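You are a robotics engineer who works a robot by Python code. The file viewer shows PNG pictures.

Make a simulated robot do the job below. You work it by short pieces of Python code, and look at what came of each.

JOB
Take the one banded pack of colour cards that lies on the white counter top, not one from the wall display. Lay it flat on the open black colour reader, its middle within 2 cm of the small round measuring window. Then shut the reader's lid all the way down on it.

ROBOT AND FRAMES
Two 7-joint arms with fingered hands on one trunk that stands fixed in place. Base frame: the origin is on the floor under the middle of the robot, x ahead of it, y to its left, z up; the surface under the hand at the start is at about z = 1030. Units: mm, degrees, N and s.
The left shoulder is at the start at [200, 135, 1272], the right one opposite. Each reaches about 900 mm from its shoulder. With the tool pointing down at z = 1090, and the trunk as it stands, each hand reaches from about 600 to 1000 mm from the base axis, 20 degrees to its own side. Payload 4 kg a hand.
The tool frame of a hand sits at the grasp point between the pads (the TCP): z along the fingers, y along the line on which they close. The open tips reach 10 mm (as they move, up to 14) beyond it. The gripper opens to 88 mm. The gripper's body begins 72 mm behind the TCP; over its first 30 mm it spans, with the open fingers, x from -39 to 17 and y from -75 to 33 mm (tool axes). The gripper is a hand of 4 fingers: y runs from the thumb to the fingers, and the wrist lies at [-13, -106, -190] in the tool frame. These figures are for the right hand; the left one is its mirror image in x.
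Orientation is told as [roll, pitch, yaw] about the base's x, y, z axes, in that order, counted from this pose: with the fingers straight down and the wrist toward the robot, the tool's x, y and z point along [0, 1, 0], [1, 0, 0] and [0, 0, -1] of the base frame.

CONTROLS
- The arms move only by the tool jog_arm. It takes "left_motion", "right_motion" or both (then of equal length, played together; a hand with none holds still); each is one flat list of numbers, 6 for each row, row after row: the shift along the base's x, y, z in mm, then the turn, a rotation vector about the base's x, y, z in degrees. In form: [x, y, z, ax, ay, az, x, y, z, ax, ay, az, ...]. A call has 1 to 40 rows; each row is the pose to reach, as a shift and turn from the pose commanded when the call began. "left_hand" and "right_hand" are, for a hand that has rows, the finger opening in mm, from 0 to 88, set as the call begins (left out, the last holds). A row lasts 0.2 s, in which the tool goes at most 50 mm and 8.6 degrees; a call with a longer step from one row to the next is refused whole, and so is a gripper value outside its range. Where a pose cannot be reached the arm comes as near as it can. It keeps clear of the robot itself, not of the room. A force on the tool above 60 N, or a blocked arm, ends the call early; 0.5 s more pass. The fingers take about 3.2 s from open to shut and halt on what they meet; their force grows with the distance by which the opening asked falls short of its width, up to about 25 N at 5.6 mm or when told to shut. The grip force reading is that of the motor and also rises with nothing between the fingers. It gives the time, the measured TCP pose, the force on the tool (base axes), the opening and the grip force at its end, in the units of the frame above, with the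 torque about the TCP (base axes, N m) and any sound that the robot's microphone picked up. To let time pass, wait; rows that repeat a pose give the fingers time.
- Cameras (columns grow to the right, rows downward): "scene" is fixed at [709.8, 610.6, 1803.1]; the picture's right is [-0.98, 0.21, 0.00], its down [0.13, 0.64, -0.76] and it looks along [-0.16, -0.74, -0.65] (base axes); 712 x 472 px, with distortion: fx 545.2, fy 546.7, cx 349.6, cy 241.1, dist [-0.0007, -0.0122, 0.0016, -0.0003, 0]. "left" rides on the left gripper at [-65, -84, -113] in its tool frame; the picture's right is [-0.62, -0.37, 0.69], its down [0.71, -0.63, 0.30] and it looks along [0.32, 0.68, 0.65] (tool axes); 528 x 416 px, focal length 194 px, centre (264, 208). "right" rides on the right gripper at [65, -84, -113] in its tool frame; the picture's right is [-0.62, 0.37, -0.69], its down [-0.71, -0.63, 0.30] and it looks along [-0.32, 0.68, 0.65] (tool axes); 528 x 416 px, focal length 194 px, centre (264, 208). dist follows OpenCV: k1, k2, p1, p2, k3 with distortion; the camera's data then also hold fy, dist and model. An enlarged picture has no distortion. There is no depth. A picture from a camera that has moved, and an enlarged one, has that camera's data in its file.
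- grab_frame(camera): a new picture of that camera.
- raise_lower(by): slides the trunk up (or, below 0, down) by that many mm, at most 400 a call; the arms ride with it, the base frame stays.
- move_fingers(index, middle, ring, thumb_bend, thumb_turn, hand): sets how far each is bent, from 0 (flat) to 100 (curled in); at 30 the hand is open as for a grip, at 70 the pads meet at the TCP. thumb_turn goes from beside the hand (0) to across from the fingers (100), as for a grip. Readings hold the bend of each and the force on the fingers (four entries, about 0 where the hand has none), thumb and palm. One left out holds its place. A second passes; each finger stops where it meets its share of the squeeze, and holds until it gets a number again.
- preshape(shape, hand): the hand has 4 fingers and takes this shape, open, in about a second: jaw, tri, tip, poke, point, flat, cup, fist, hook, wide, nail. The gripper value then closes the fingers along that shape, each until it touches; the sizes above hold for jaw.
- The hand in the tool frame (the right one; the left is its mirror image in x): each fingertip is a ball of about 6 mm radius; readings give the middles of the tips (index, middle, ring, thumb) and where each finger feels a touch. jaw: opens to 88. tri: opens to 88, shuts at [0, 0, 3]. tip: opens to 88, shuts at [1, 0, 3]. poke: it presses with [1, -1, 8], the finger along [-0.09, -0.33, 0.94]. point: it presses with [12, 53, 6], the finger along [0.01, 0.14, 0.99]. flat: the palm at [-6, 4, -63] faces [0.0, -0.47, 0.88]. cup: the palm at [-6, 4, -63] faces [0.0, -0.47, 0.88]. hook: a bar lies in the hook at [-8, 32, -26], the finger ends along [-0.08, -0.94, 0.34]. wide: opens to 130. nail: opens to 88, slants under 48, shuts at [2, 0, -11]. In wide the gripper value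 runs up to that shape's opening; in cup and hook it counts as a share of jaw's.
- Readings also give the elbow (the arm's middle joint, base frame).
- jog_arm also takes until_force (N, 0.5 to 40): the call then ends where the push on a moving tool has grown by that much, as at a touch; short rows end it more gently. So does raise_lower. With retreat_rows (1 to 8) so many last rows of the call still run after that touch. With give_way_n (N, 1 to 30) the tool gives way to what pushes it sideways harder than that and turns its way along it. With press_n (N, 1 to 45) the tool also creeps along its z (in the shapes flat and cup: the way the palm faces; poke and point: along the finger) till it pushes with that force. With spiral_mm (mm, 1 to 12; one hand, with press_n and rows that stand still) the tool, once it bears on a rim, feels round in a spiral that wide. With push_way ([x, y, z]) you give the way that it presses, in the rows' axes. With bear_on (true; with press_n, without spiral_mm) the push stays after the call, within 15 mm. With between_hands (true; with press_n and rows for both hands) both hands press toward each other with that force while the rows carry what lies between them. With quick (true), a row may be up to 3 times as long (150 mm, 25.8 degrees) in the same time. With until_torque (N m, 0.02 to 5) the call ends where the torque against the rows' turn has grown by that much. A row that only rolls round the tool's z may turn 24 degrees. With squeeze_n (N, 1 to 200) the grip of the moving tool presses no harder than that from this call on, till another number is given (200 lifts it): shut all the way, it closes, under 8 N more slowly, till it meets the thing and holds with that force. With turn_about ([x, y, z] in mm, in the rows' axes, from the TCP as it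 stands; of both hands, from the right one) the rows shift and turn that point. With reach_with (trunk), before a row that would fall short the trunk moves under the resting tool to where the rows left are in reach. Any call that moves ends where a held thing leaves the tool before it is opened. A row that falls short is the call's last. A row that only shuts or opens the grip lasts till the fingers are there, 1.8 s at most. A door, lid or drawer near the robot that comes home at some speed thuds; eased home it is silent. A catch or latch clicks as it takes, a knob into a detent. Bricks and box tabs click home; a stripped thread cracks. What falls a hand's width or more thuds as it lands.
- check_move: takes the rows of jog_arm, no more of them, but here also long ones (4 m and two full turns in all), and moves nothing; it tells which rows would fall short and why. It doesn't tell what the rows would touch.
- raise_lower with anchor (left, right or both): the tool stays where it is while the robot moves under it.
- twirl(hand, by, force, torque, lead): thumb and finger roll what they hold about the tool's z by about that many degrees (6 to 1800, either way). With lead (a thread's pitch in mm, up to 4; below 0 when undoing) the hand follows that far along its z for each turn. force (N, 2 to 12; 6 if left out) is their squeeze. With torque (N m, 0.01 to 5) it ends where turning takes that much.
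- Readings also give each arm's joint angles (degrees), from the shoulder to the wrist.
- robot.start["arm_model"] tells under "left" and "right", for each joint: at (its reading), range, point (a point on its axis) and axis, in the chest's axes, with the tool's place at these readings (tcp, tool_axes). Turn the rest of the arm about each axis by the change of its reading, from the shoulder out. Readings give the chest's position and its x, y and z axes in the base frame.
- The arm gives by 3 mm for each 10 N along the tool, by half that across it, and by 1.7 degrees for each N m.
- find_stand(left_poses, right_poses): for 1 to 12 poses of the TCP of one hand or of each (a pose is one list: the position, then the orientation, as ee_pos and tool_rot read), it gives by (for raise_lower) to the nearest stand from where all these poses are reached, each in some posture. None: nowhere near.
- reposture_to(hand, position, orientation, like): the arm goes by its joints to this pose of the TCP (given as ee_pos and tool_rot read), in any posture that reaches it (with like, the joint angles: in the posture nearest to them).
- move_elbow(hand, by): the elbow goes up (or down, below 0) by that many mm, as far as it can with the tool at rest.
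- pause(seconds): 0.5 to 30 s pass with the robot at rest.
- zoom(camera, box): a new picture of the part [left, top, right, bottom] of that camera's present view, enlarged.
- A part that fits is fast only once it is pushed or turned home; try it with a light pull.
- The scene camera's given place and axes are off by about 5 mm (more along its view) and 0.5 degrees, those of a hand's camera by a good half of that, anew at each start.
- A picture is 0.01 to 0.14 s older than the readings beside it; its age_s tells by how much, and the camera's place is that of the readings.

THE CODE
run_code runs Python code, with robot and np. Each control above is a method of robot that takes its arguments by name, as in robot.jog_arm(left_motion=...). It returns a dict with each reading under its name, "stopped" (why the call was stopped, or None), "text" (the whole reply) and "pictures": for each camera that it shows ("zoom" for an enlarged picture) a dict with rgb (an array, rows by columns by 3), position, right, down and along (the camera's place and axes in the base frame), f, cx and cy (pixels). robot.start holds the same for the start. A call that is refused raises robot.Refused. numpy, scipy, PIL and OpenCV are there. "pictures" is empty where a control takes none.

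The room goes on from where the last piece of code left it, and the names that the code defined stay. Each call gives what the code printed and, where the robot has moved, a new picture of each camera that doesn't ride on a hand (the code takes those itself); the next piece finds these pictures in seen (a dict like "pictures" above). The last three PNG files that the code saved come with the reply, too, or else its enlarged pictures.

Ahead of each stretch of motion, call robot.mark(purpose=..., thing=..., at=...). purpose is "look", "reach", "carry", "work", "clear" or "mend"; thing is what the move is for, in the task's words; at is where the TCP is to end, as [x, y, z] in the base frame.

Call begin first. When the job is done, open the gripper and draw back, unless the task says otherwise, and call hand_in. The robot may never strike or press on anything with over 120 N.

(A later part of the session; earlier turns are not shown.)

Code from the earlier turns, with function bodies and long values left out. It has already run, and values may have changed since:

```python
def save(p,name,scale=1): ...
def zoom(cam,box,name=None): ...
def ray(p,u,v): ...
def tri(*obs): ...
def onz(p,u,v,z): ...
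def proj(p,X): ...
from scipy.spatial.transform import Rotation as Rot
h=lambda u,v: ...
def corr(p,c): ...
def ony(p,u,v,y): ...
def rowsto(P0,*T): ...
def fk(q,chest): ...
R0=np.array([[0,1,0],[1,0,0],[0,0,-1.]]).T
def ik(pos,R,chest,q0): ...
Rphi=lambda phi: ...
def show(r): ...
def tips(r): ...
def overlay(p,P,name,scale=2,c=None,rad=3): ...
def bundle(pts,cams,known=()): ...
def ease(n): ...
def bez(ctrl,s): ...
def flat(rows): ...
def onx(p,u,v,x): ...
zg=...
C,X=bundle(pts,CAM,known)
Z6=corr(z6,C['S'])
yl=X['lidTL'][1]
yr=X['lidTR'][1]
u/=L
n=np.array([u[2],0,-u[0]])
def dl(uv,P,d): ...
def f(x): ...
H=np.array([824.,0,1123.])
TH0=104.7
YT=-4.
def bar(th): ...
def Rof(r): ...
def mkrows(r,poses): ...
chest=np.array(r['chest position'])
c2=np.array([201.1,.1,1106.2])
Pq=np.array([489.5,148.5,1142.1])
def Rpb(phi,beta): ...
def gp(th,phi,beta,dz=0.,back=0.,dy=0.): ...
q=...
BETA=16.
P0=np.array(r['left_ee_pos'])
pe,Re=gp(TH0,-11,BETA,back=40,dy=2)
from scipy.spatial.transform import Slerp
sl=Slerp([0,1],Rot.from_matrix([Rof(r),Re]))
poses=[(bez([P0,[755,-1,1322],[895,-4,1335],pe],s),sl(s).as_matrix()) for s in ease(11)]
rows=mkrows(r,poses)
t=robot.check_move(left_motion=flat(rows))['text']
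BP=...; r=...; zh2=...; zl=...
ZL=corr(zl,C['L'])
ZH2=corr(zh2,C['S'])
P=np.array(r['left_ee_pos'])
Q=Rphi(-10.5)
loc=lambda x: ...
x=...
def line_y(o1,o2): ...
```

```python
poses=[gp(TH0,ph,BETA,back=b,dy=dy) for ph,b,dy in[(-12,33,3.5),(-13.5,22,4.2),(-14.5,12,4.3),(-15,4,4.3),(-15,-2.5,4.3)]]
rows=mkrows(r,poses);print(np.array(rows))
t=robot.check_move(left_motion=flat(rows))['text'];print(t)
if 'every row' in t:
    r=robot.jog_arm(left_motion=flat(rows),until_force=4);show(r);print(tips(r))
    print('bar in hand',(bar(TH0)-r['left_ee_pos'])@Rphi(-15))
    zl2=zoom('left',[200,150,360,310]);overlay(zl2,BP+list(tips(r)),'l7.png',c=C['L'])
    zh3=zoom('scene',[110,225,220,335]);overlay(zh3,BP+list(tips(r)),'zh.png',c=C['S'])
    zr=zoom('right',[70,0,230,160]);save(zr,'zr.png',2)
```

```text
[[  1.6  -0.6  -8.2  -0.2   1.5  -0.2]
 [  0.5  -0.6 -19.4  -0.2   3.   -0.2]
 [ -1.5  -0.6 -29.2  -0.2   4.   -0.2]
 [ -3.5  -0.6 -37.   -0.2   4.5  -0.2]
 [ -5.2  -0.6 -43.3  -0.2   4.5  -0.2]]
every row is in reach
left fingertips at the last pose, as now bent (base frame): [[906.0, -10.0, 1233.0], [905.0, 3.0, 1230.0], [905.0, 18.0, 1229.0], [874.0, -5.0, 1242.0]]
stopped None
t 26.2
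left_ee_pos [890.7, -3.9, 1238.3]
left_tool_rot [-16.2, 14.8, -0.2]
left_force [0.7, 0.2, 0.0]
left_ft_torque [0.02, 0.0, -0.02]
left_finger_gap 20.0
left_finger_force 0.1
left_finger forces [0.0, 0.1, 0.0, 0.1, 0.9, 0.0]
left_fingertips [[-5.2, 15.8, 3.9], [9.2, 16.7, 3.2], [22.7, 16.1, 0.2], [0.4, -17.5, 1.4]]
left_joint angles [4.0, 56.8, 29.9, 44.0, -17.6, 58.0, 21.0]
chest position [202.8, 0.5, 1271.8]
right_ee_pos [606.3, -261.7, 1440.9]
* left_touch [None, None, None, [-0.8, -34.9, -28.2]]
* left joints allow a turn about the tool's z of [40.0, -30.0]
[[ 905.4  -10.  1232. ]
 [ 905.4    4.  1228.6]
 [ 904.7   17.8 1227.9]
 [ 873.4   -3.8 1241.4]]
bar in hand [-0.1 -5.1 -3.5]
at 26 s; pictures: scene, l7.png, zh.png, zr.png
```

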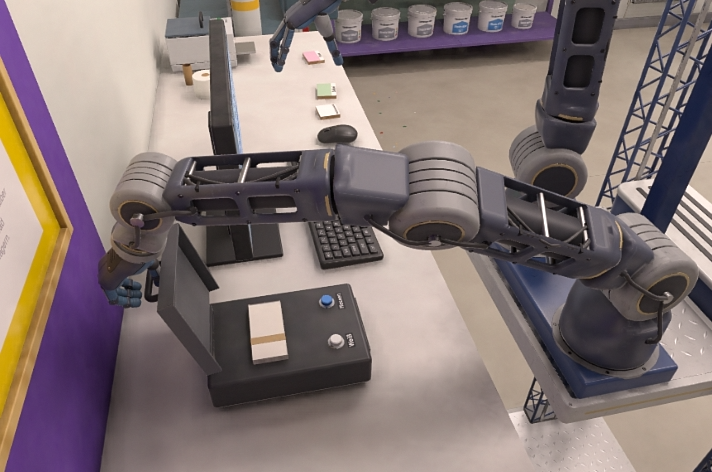

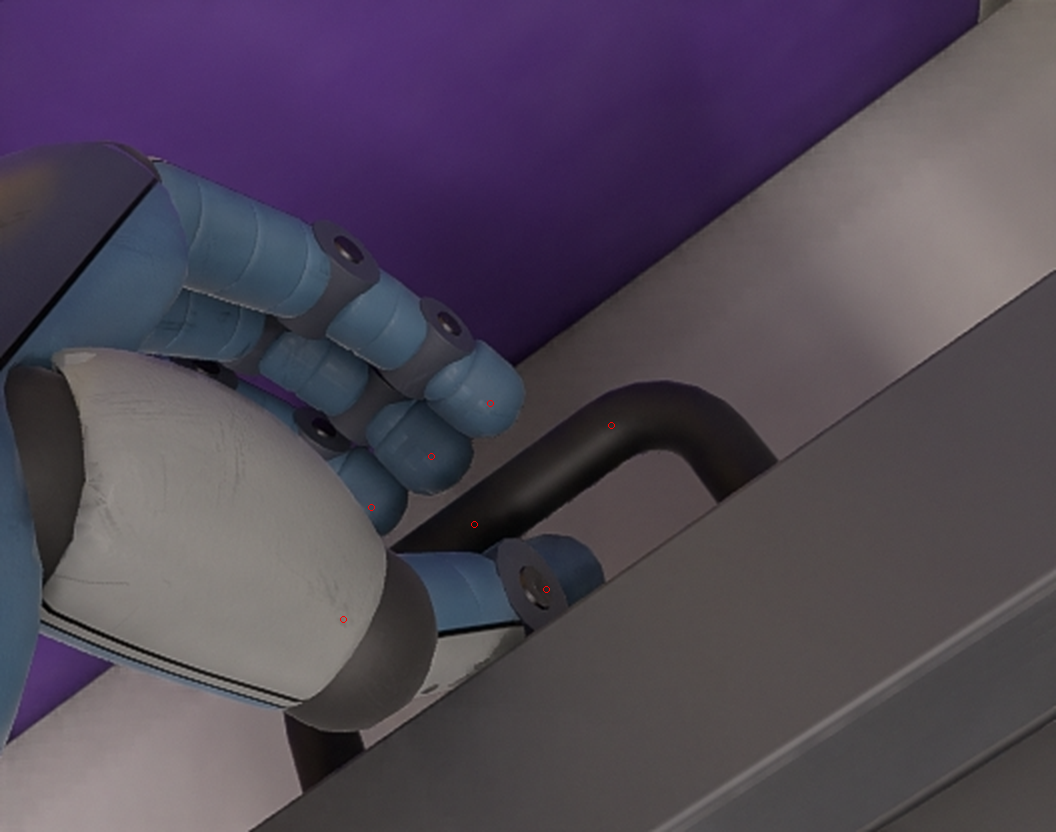

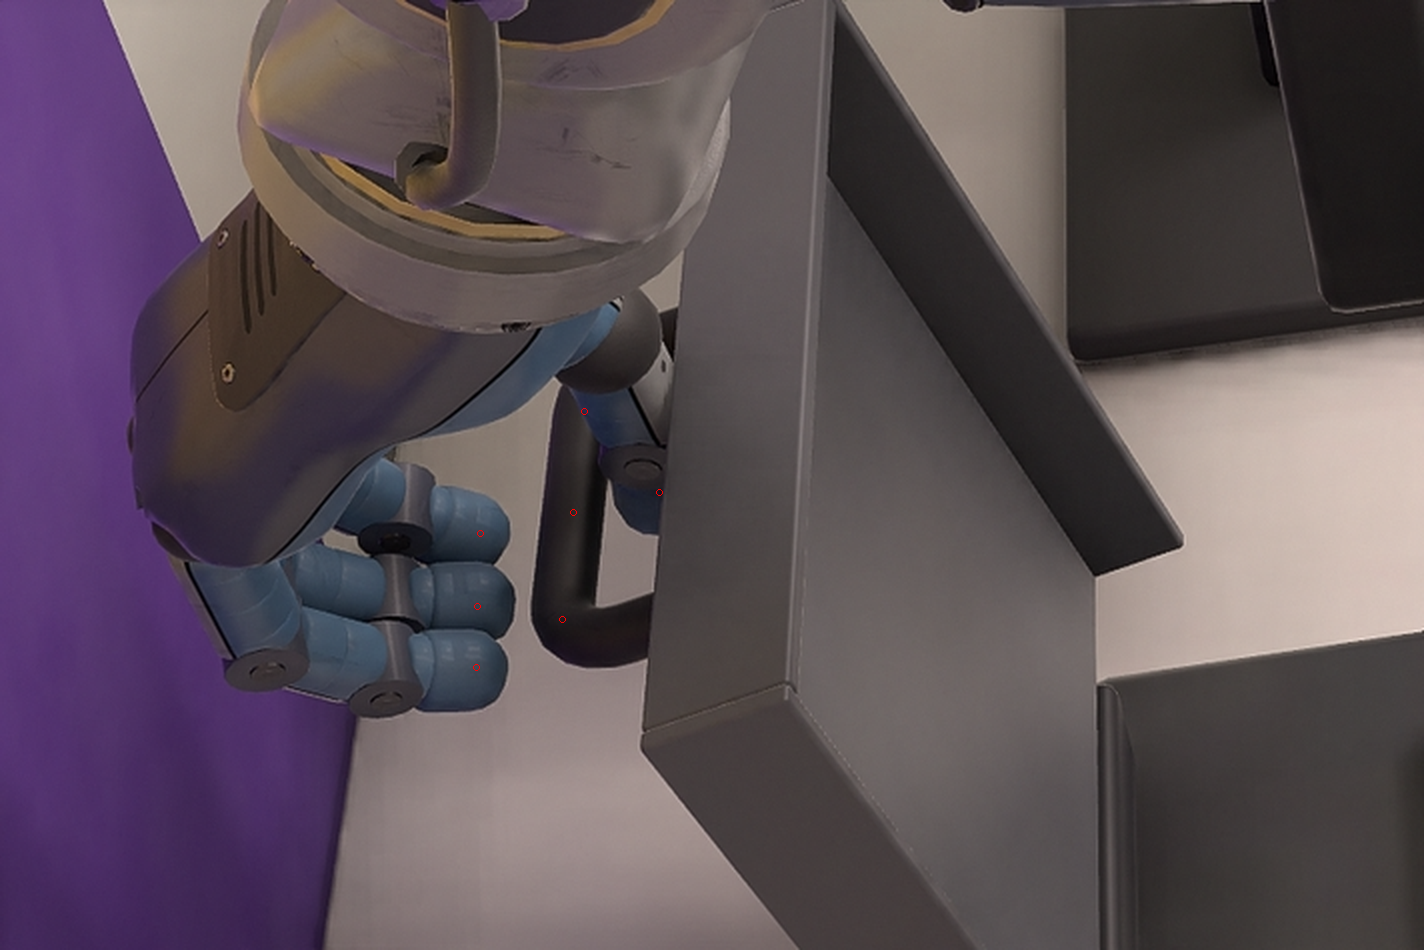

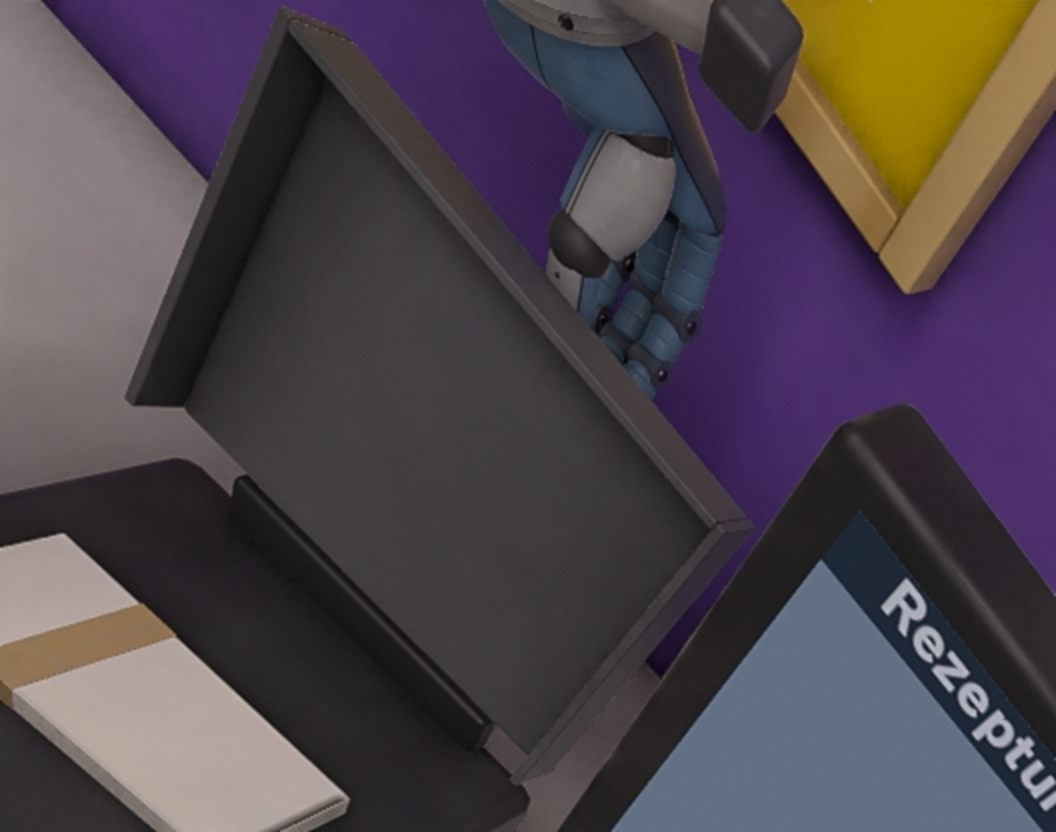

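```python
d=-Rphi(-15)[:,1]
rows=[np.r_[d*k,0,0,0] for k in(2.5,5.,6.5)]
r=robot.jog_arm(left_motion=flat(rows),left_hand=0,squeeze_n=6);show(r);print(tips(r))
print('bar in hand',(bar(TH0)-r['left_ee_pos'])@Rphi(-15))
zl2=zoom('left',[200,150,360,310]);overlay(zl2,BP+list(tips(r)),'l7.png',c=C['L'])
zh3=zoom('scene',[110,225,220,335]);overlay(zh3,BP+list(tips(r)),'zh.png',c=C['S'])
```

```text
stopped None
t 27.3
left_ee_pos [885.0, -5.1, 1241.1]
left_tool_rot [-16.2, 14.9, -0.2]
left_force [0.5, 0.2, 1.0]
left_ft_torque [0.0, 0.02, 0.06]
left_finger_gap 3.6
left_finger_force 4.9
left_finger forces [0.8, 0.1, 0.0, 0.0, 0.2, 0.1]
left_fingertips [[-5.0, 4.5, 3.1], [9.2, 4.0, 2.6], [22.5, 2.4, -0.2], [0.0, -13.6, 2.4]]
left_joint angles [4.4, 55.4, 30.0, 46.6, -17.5, 57.1, 21.6]
chest position [202.9, 0.5, 1271.8]
right_ee_pos [606.3, -261.7, 1440.9]
* left_touch [[-6.5, -0.5, 0.7], None, None, None]
* left joints allow a turn about the tool's z of [50.0, -30.0]
[[ 888.9  -10.8 1238.4]
 [ 887.6    3.  1235.2]
 [ 885.8   16.6 1234.6]
 [ 871.3   -5.7 1242.4]]
bar in hand [ 1.1  1.2 -2.3]
at 27 s; pictures: scene, l7.png, zh.png
```

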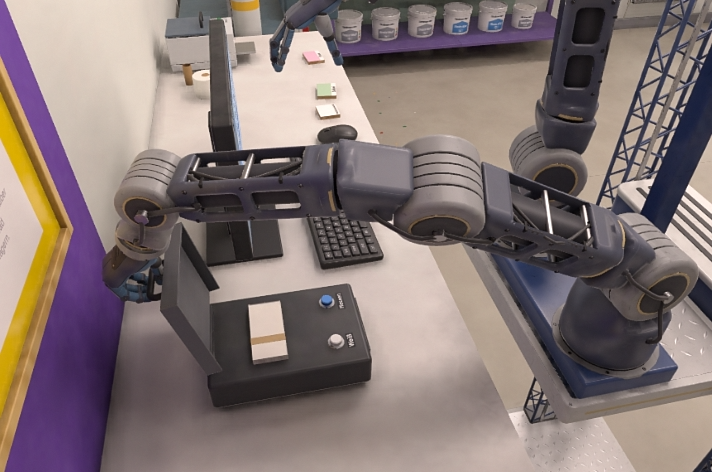

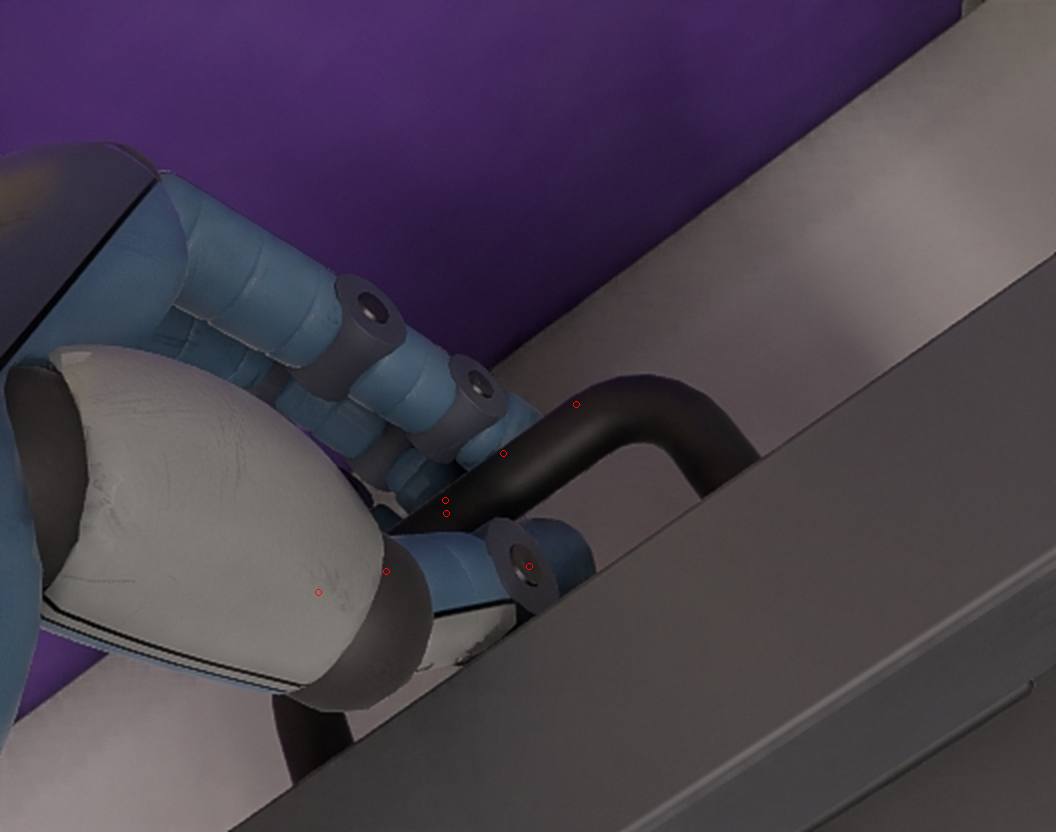

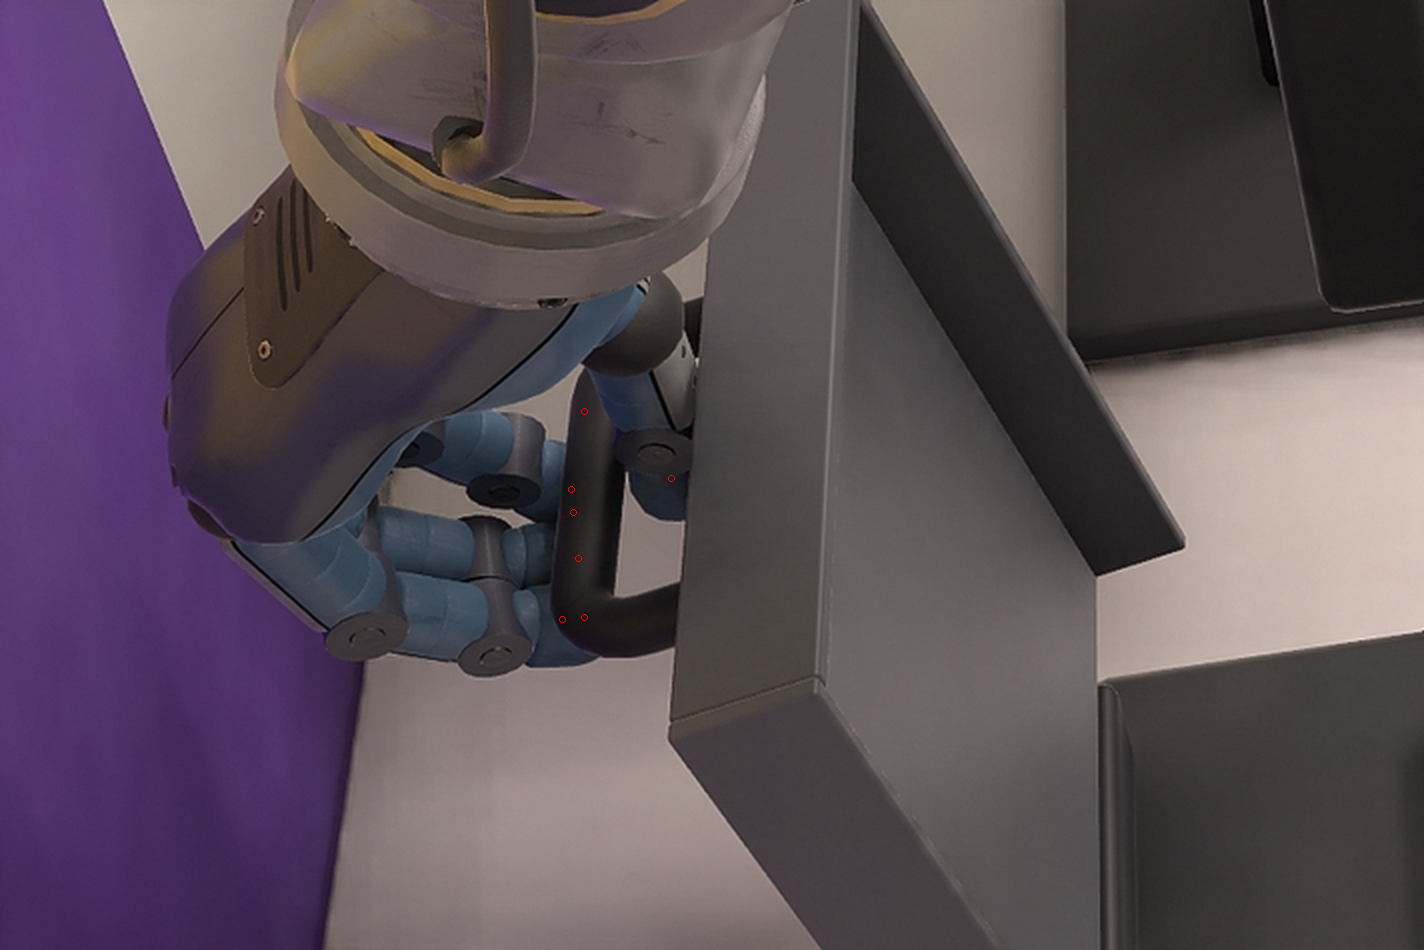

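```python
def arc(th):
    phi=np.interp(th,[0,30,62,85,103],[35,16,-2,-12,-15])
    zb=np.interp(th,[0,62,85,103],[-6.5,-6.5,-5.5,-3.3]);yb=np.interp(th,[0,62,103],[1,0.5,-2.5])
    return gp(th,phi,BETA,dz=zb,dy=-yb)
ths=[101,97,92,86,80,74,68,63,60]
rows=mkrows(r,[arc(t) for t in ths]);print(np.array(rows))
robot.mark(purpose='work',thing="reader's lid",at=[float(a) for a in arc(0)[0]])
r=robot.jog_arm(left_motion=flat(rows));show(r)
print('target',arc(60)[0])
def lidpts(th):
    t=np.radians(th);u=np.array([-np.cos(t),0,np.sin(t)]);n=np.array([np.sin(t),0,np.cos(t)])
    return [H+a*u+b*n+[0,y,0] for a in(2.5,155.8) for b in(0,-23.5) for y in(yl,yr)]+[bar(th)+[0,y-YT,0] for y in(-25,0,25)]
zl2=zoom('left',[200,150,360,310]);overlay(zl2,lidpts(60)[8:],'l7.png',c=C['L'])
zh3=zoom('scene',[135,210,320,400]);overlay(zh3,lidpts(60),'zh.png',c=C['S'])
```

```text
[[  -4.8    1.1    1.7    0.2   -0.2    0.1]
 [ -13.9    1.1    4.8    0.2   -0.9    0.2]
 [ -25.6    1.1    7.9    0.2   -1.7    0.2]
 [ -40.     1.1   10.2    0.2   -2.7    0.2]
 [ -54.4    1.1   11.4    0.2   -5.1    0.2]
 [ -68.7    1.1   11.1    0.2   -7.7    0.2]
 [ -83.     1.1    9.4    0.2  -10.3    0.2]
 [ -94.7    1.1    6.8    0.2  -12.5    0.2]
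 [-101.5    1.1    4.8    0.2  -14.     0.2]]
stopped None
t 29.5
left_ee_pos [781.8, -4.3, 1245.6]
left_tool_rot [-16.0, 1.1, 0.0]
left_force [1.6, -1.7, -0.2]
left_ft_torque [0.03, -0.02, 0.03]
left_finger_gap 1.4
left_finger_force 6.3
left_finger forces [4.6, 0.0, 0.1, 0.1, 4.3, 0.1]
left_fingertips [[-5.0, 1.6, 3.2], [9.3, 3.5, 2.4], [23.3, -1.2, -0.3], [-0.6, -10.7, 1.7]]
left_joint angles [12.3, 29.7, 29.0, 96.8, -20.5, 18.9, 31.4]
chest position [202.6, 0.3, 1271.8]
right_ee_pos [606.2, -261.9, 1441.0]
* left_touch [[-6.8, 1.2, -4.3], None, None, [-0.6, -8.2, -6.3]]
* left joints allow a turn about the tool's z of [130.0, -120.0]
target [ 783.5   -4.  1245.9]
at 30 s; pictures: scene, l7.png, zh.png
```

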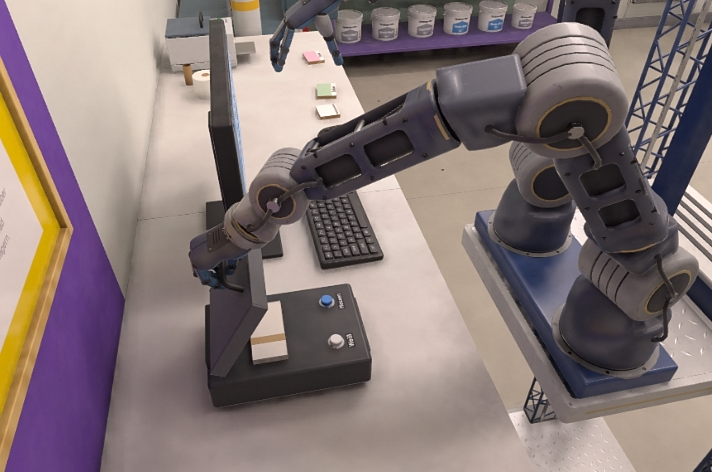

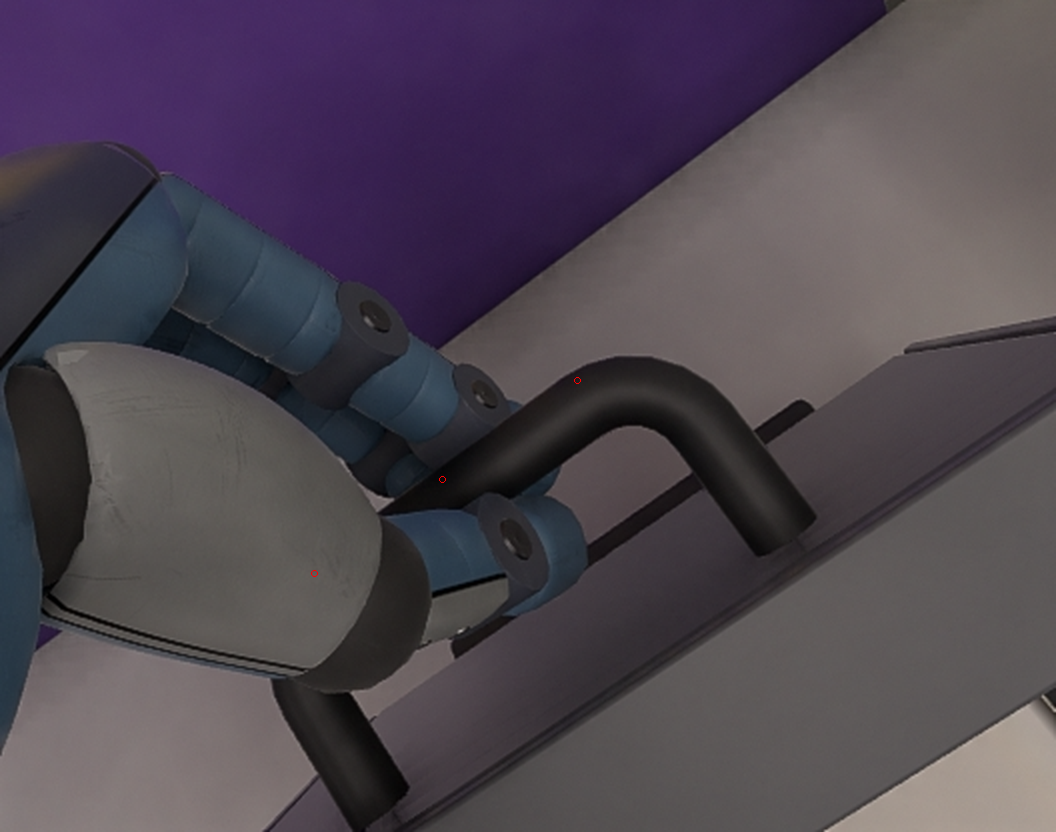

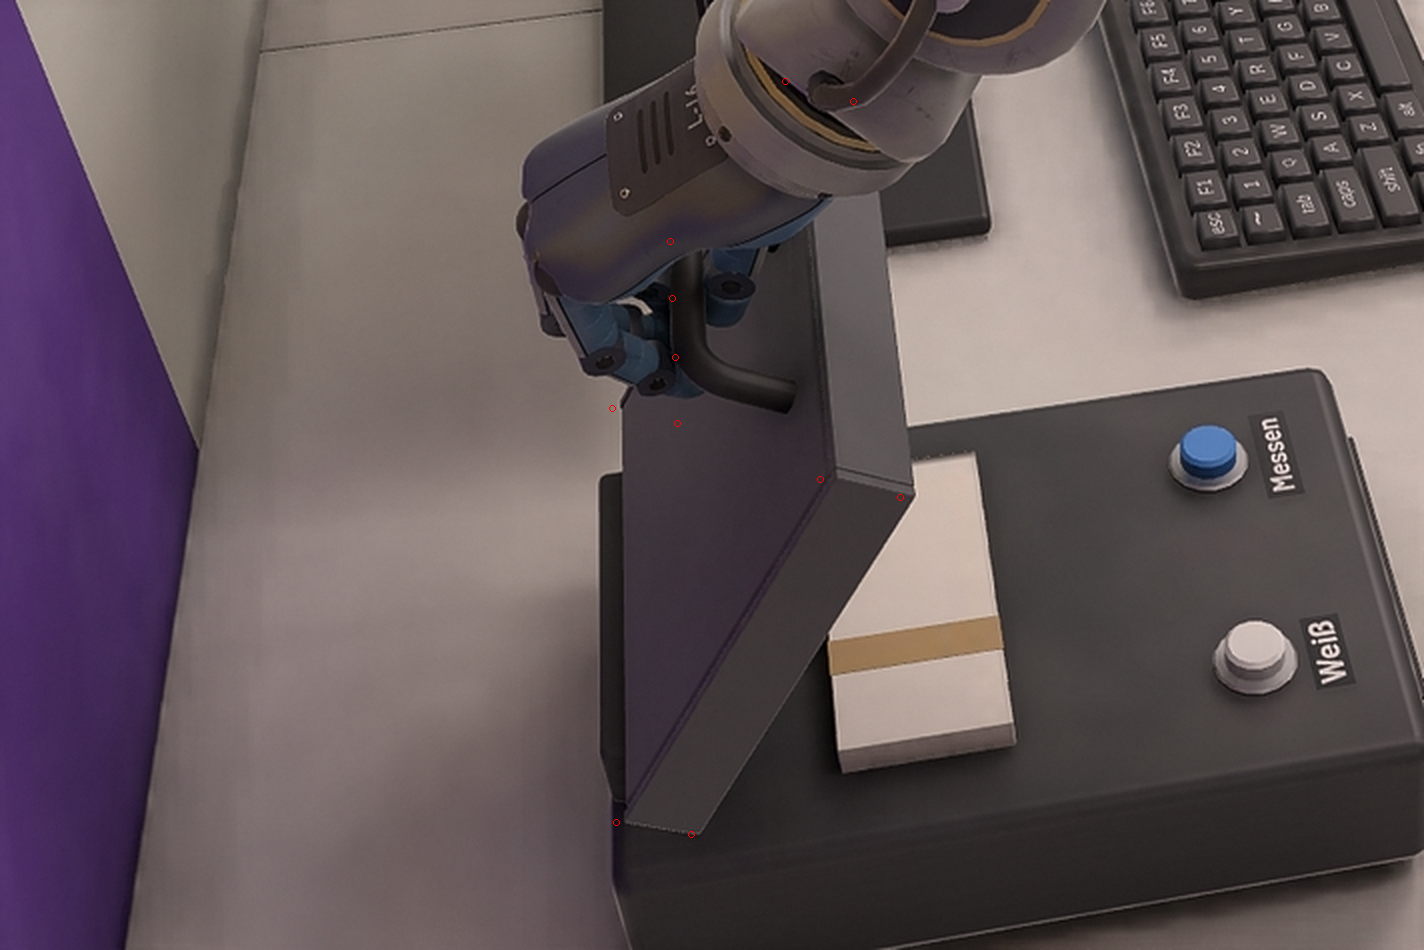

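```python
Z=corr(zh3,C['S'])
A=np.array([ony(Z6,*h(*uv),yl) for uv in[(538,538),(634,505),(824,897),(906,866)]])[:,[0,2]]
Bq=np.array([ony(Z,*h(*uv),yl) for uv in[(836,477),(914,494),(625,822),(700,834)]])[:,[0,2]]
a=A-A.mean(0);b=Bq-Bq.mean(0)
ang=np.arctan2((a[:,0]*b[:,1]-a[:,1]*b[:,0]).sum(),(a*b).sum());R2=np.array([[np.cos(ang),-np.sin(ang)],[np.sin(ang),np.cos(ang)]])
hc=np.linalg.solve(np.eye(2)-R2,Bq.mean(0)-R2@A.mean(0));thn=TH0-np.degrees(ang);print(hc,thn,(a@R2.T-b))
H=np.array([hc[0],0,hc[1]]);dB=np.array([887,0,1243.2])-H;HA=dB@u;HN=dB@n;print(HA,HN,bar(0))
print('bar in hand',(bar(thn)-r['left_ee_pos'])@Rphi(-1.1))
def arc(th):
    phi=np.interp(th,[0,thn],[28,-1.1])
    return gp(th,phi,BETA,dz=-7,dy=0.5)
ths=[thn-3,thn-8,45,39,33,27,21,15.5,11,7.5,5.5]
rows=mkrows(r,[arc(t) for t in ths]);print(np.array(rows))
print(robot.check_move(left_motion=flat(rows+mkrows(r,[arc(-1)])))['text'])
q=np.array(r['left_joint angles'])
for t in ths:
    q,e=ik(*arc(t),chest,q);print(q,fk(q,chest)[2][3])
```

```text
[ 821.3 1119.5] 59.60980823768449 [[ 0.2  0.6]
 [-0.5 -0.1]
 [ 0.6 -0.7]
 [-0.3  0.3]]
136.2959651516191 32.06987036966045 [ 685.    -4.  1151.6]
bar in hand [ 0.3 -1.9 -7.7]
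[[ -8.1   0.3  -1.6   0.   -1.5  -0. ]
 [-19.1   0.3  -6.3   0.   -3.9   0. ]
 [-32.9   0.3 -13.9   0.   -7.1   0. ]
 [-44.6   0.3 -22.2   0.  -10.1   0. ]
 [-55.4   0.3 -31.7   0.  -13.    0. ]
 [-65.1   0.3 -42.3   0.  -15.9   0. ]
 [-73.6   0.3 -53.8   0.  -18.8   0. ]
 [-80.3   0.3 -65.1   0.  -21.5   0. ]
 [-85.    0.3 -74.9   0.  -23.7   0. ]
 [-88.1   0.3 -82.7   0.  -25.4   0. ]
 [-89.6   0.3 -87.2   0.  -26.4   0. ]]
every row is in reach
left fingertips at the last pose, as now bent (base frame): [[692.0, -9.0, 1143.0], [695.0, 5.0, 1141.0], [692.0, 19.0, 1137.0], [681.0, -5.0, 1137.0]]
[ 11.5  28.4  27.7 100.  -21.1  15.4  32.4] [ 400.5  158.6 1574. ]
[  9.5  26.1  24.5 104.8 -22.    9.6  34.1] [ 389.6  151.3 1581.3]
[  4.1  23.5  17.5 110.8 -21.8   1.7  35.4] [ 377.1  136.8 1589. ]
[ -2.6  21.9   9.6 115.8 -18.9  -5.7  33.8] [ 368.5  121.7 1593.3]
[ -8.1  21.3   3.5 120.5 -14.3 -13.   30. ] [ 364.1  110.  1594.9]
[-11.6  21.5  -0.1 124.7 -10.1 -20.3  26.2] [ 364.1  102.  1594.2]
[-13.7  22.5  -2.  128.5  -6.9 -27.8  23.2] [ 368.4   95.8 1591.2]
[-15.   24.1  -2.9 131.4  -4.8 -34.9  21.2] [ 375.9   90.4 1586.5]
[-15.8  25.8  -3.4 133.5  -3.5 -40.8  19.9] [ 384.4   85.9 1580.9]
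[-16.2  27.4  -3.6 134.9  -2.6 -45.5  19.1] [ 392.4   82.1 1575.4]
[-16.4  28.5  -3.7 135.6  -2.2 -48.1  18.7] [ 397.4   79.9 1571.8]
at 30 s; pictures: scene
```

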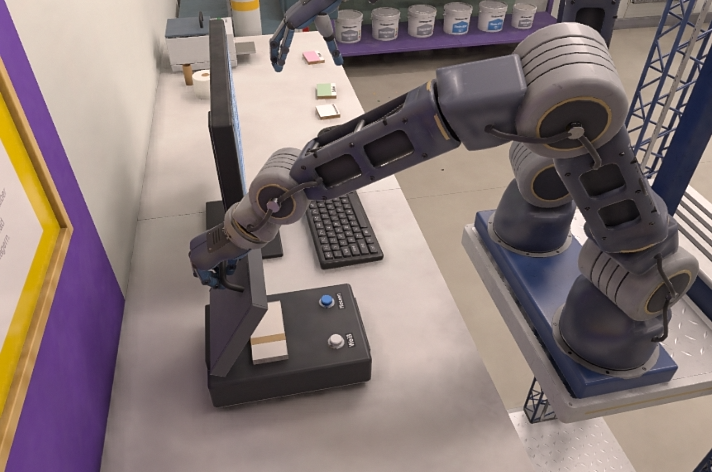

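```python
r=robot.jog_arm(left_motion=flat(rows));show(r);print('target',arc(5.5)[0])
if r['stopped'] is None and np.linalg.norm(r['left_force'])<6:
    rows=mkrows(r,[arc(t) for t in(3.8,2.3,1.1,0.2,-0.6)])
    r=robot.jog_arm(left_motion=flat(rows),until_force=4);show(r)
print('bar in hand',(bar(0)-r['left_ee_pos'])@Rphi(28),tips(r))
l8=robot.grab_frame(camera='left')['pictures']['left'];overlay(l8,lidpts(0)[8:],'l7.png',c=C['L'])
zh3=zoom('scene',[195,265,385,415]);overlay(zh3,lidpts(0)[8:],'zh.png',c=C['S'])
zr=zoom('right',[0,70,170,240]);save(zr,'zr.png',2)
```

```text
stopped None
t 32.0
left_ee_pos [695.5, -2.4, 1159.1]
left_tool_rot [-16.0, -25.4, -0.2]
left_force [3.8, -0.4, -0.7]
left_ft_torque [-0.01, -0.04, 0.02]
left_finger_gap 0.4
left_finger_force 5.8
left_finger forces [5.3, 0.1, 0.0, 0.0, 3.8, 0.1]
left_fingertips [[-4.8, 3.9, 4.4], [9.3, 3.5, 2.4], [23.3, -1.2, -0.3], [0.0, -9.1, 1.5]]
left_joint angles [-21.2, 28.2, -9.6, 135.5, -4.4, -47.8, 22.5]
chest position [202.7, 0.3, 1271.7]
right_ee_pos [606.2, -261.9, 1440.9]
* left_touch [[-5.6, 2.6, -4.2], None, None, [-0.9, -6.8, -5.9]]
* left joints allow a turn about the tool's z of [340.0, -330.0]
target [ 692.2   -4.  1158.4]
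stopped stopped in row 3 (left hand): the force on the tool changed by as much as was asked; the commanded pose now lies on the row's line, as far along as the tool got
t 33.2
left_ee_pos [690.4, -3.1, 1153.2]
left_tool_rot [-16.1, -27.1, 0.4]
left_force [4.7, 1.3, -2.6]
left_ft_torque [-0.01, -0.01, 0.04]
left_finger_gap 0.1
left_finger_force 6.2
left_finger forces [6.9, 0.0, 0.3, 0.0, 4.0, 0.0]
left_fingertips [[-6.0, 4.2, 4.0], [9.5, 3.4, 1.9], [23.3, -1.2, -0.3], [0.4, -7.7, 2.3]]
left_joint angles [-21.9, 29.8, -9.7, 136.8, -2.5, -52.2, 21.6]
chest position [202.8, 0.4, 1271.6]
right_ee_pos [606.2, -261.8, 1441.0]
* left_touch [[-6.2, 3.4, -3.2], None, None, [0.2, -6.3, -4.1]]
* left joints allow a turn about the tool's z of [280.0, -330.0]
* stopped in row 3 (left hand) the force on the tool changed by as much as was asked; the commanded pose now lies on the row's line, as far along as the tool got
bar in hand [-0.9 -5.5 -1.1] [[ 695.2   -9.9 1153.2]
 [ 695.4    5.5 1150.8]
 [ 692.    19.4 1147.2]
 [ 684.6   -3.4 1147.6]]
at 33 s; pictures: scene, l7.png, zh.png, zr.png
```

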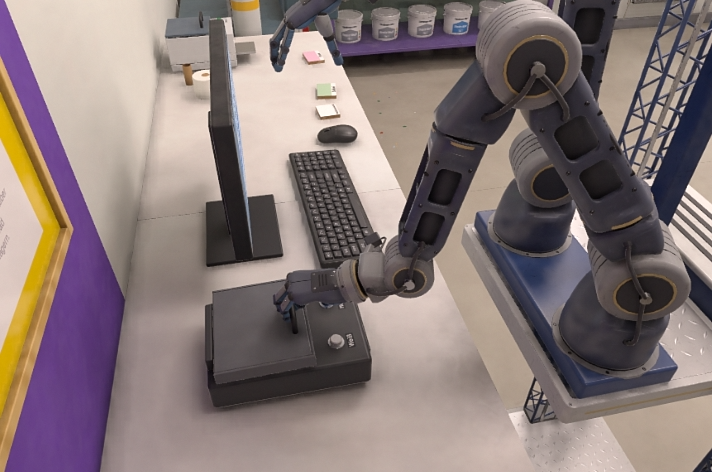

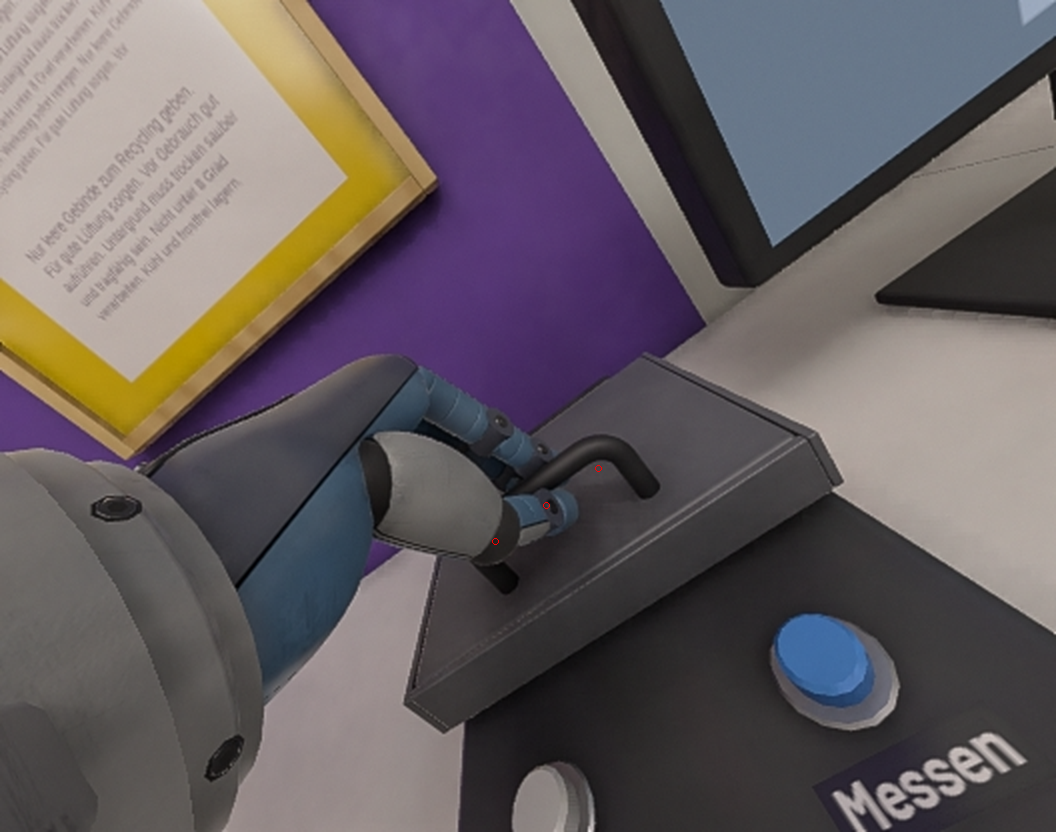

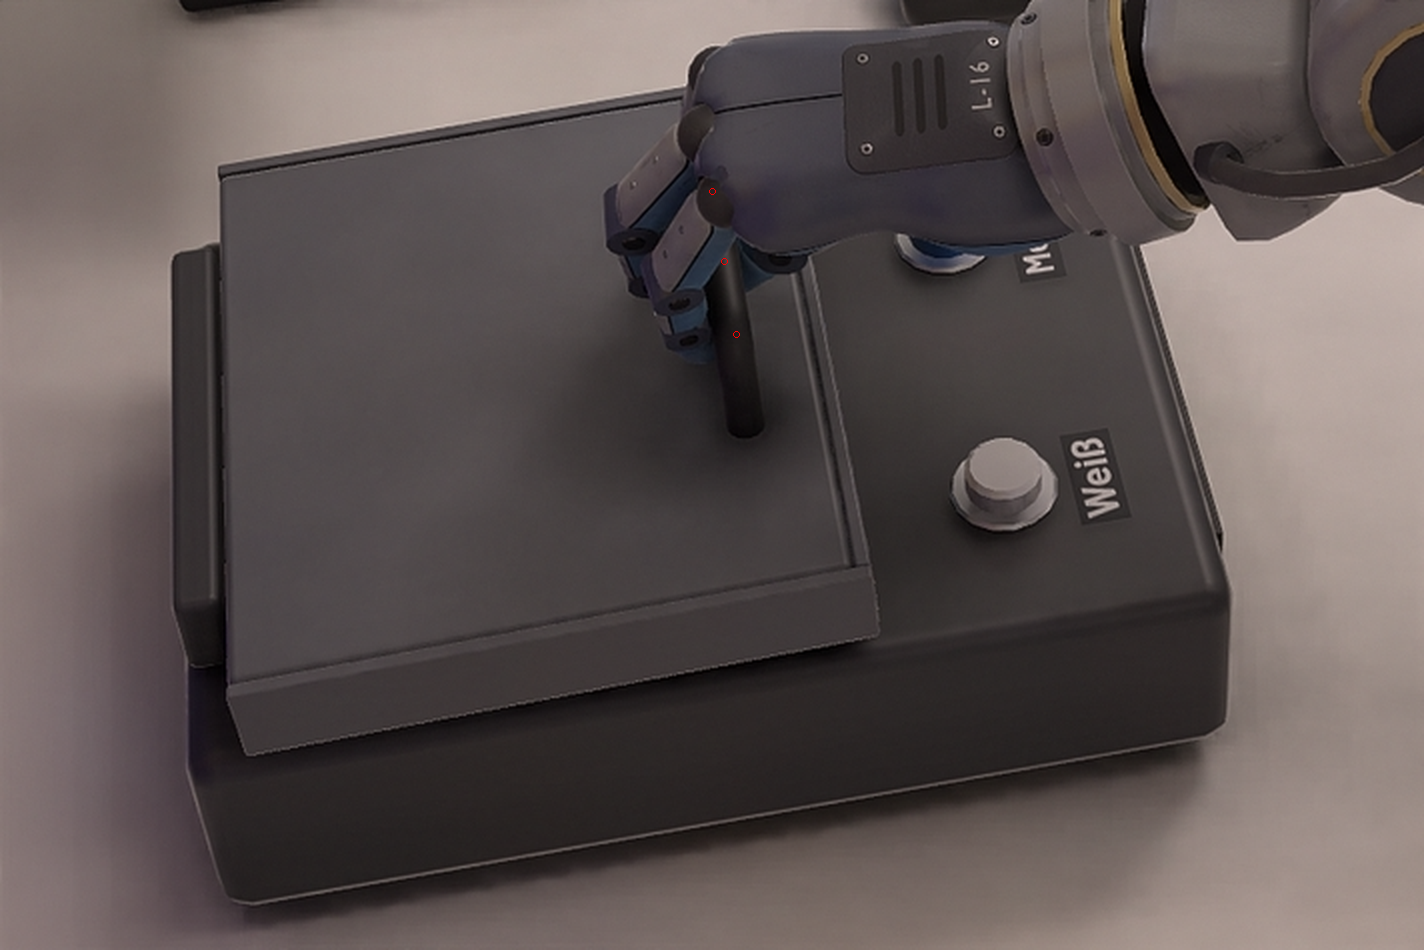

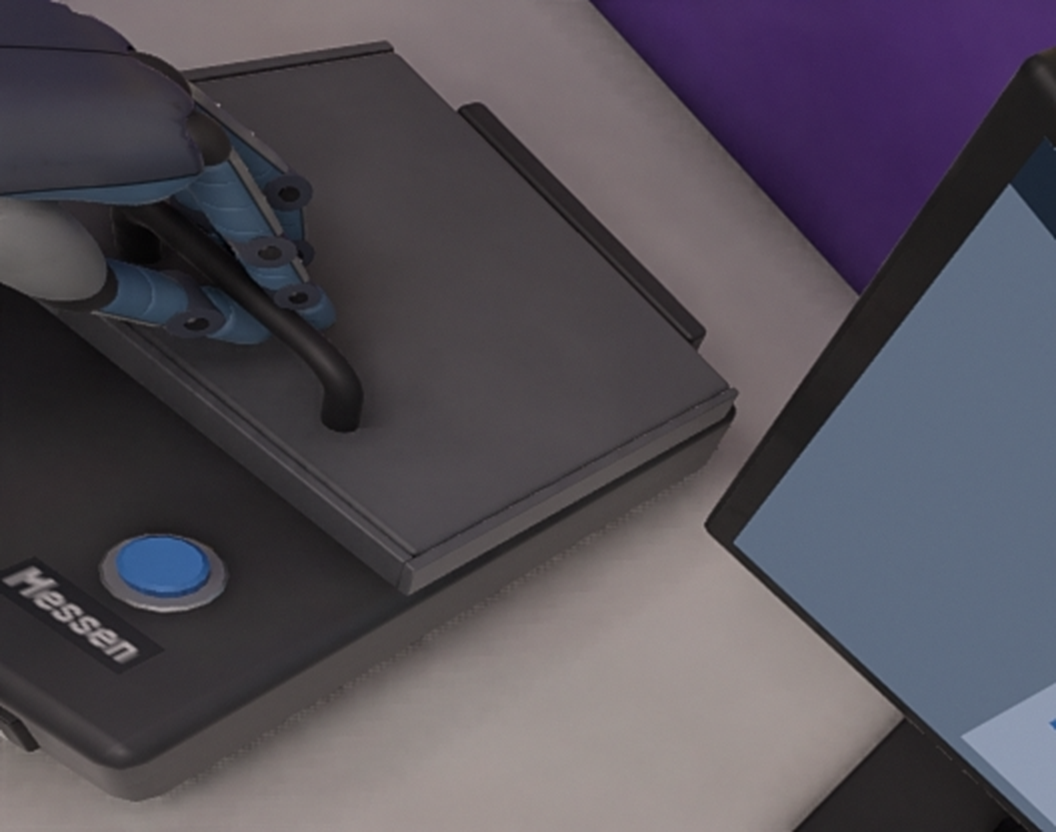

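```python
Z=corr(zh3,C['S'])
def lidangle(Z,uvs):
    Bq=np.array([ony(Z,*h(*uv),yl) for uv in uvs])[:,[0,2]];b=Bq-Bq.mean(0);a=A-A.mean(0)
    ang=np.arctan2((a[:,0]*b[:,1]-a[:,1]*b[:,0]).sum(),(a*b).sum());return TH0-np.degrees(ang),Bq
print(lidangle(Z,[(872,567),(879,636),(227,690),(247,756)]))
print('reader base now',onz(Z,*h(235,903),1030),onz(Z,*h(1222,727),1030),'before',onz(corr(zg,C['S']),*h(510,893),1030),onz(corr(zg,C['S']),*h(1213,768),1030))
```

```text
(np.float64(1.9162955559566655), array([[ 661.5, 1130.5],
       [ 661. , 1103.1],
       [ 815.1, 1124.7],
       [ 814.7, 1098.2]]))
reader base now [ 828.5   80.2 1030. ] [ 571.2   79.6 1030. ] before [ 827.7   80.1 1030. ] [ 570.9   79.7 1030. ]
at 33 s; pictures: none, as the robot has not moved
```

```python
rows=[[0.5,0,-2,0,0,0],[1,0,-4,0,0,0],[1,0,-5.5,0,0,0],[1,0,-7,0,0,0],[1,0,-8.5,0,0,0]]
r=robot.jog_arm(left_motion=flat(rows),until_force=7);show(r);print(tips(r))
l8=robot.grab_frame(camera='left')['pictures']['left'];overlay(l8,lidpts(0)[8:],'l7.png',c=C['L'])
zh4=zoom('scene',[195,265,385,415]);overlay(zh4,lidpts(0)[8:],'zh.png',c=C['S'])
```

```text
stopped None
t 34.7
left_ee_pos [690.0, -3.7, 1146.6]
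left_tool_rot [-16.1, -27.1, 0.5]
left_force [1.4, 1.1, 2.4]
left_ft_torque [-0.02, 0.05, 0.04]
left_finger_gap 0.1
left_finger_force 6.4
left_finger forces [6.1, 0.1, 0.0, 0.1, 3.1, 0.1]
left_fingertips [[-6.0, 4.2, 4.0], [9.5, 3.4, 1.9], [23.3, -1.2, -0.3], [0.4, -7.7, 2.3]]
left_joint angles [-21.8, 30.9, -9.5, 136.8, -2.4, -53.2, 21.6]
chest position [202.5, 0.4, 1271.8]
right_ee_pos [606.2, -261.8, 1440.9]
* left_touch [[-5.9, 2.8, -4.9], None, None, [-1.9, -7.3, -6.6]]
* left joints allow a turn about the tool's z of [340.0, -330.0]
[[ 694.8  -10.5 1146.6]
 [ 695.     4.9 1144.2]
 [ 691.5   18.8 1140.6]
 [ 684.2   -4.  1141. ]]
at 35 s; pictures: scene, l7.png, zh.png
```

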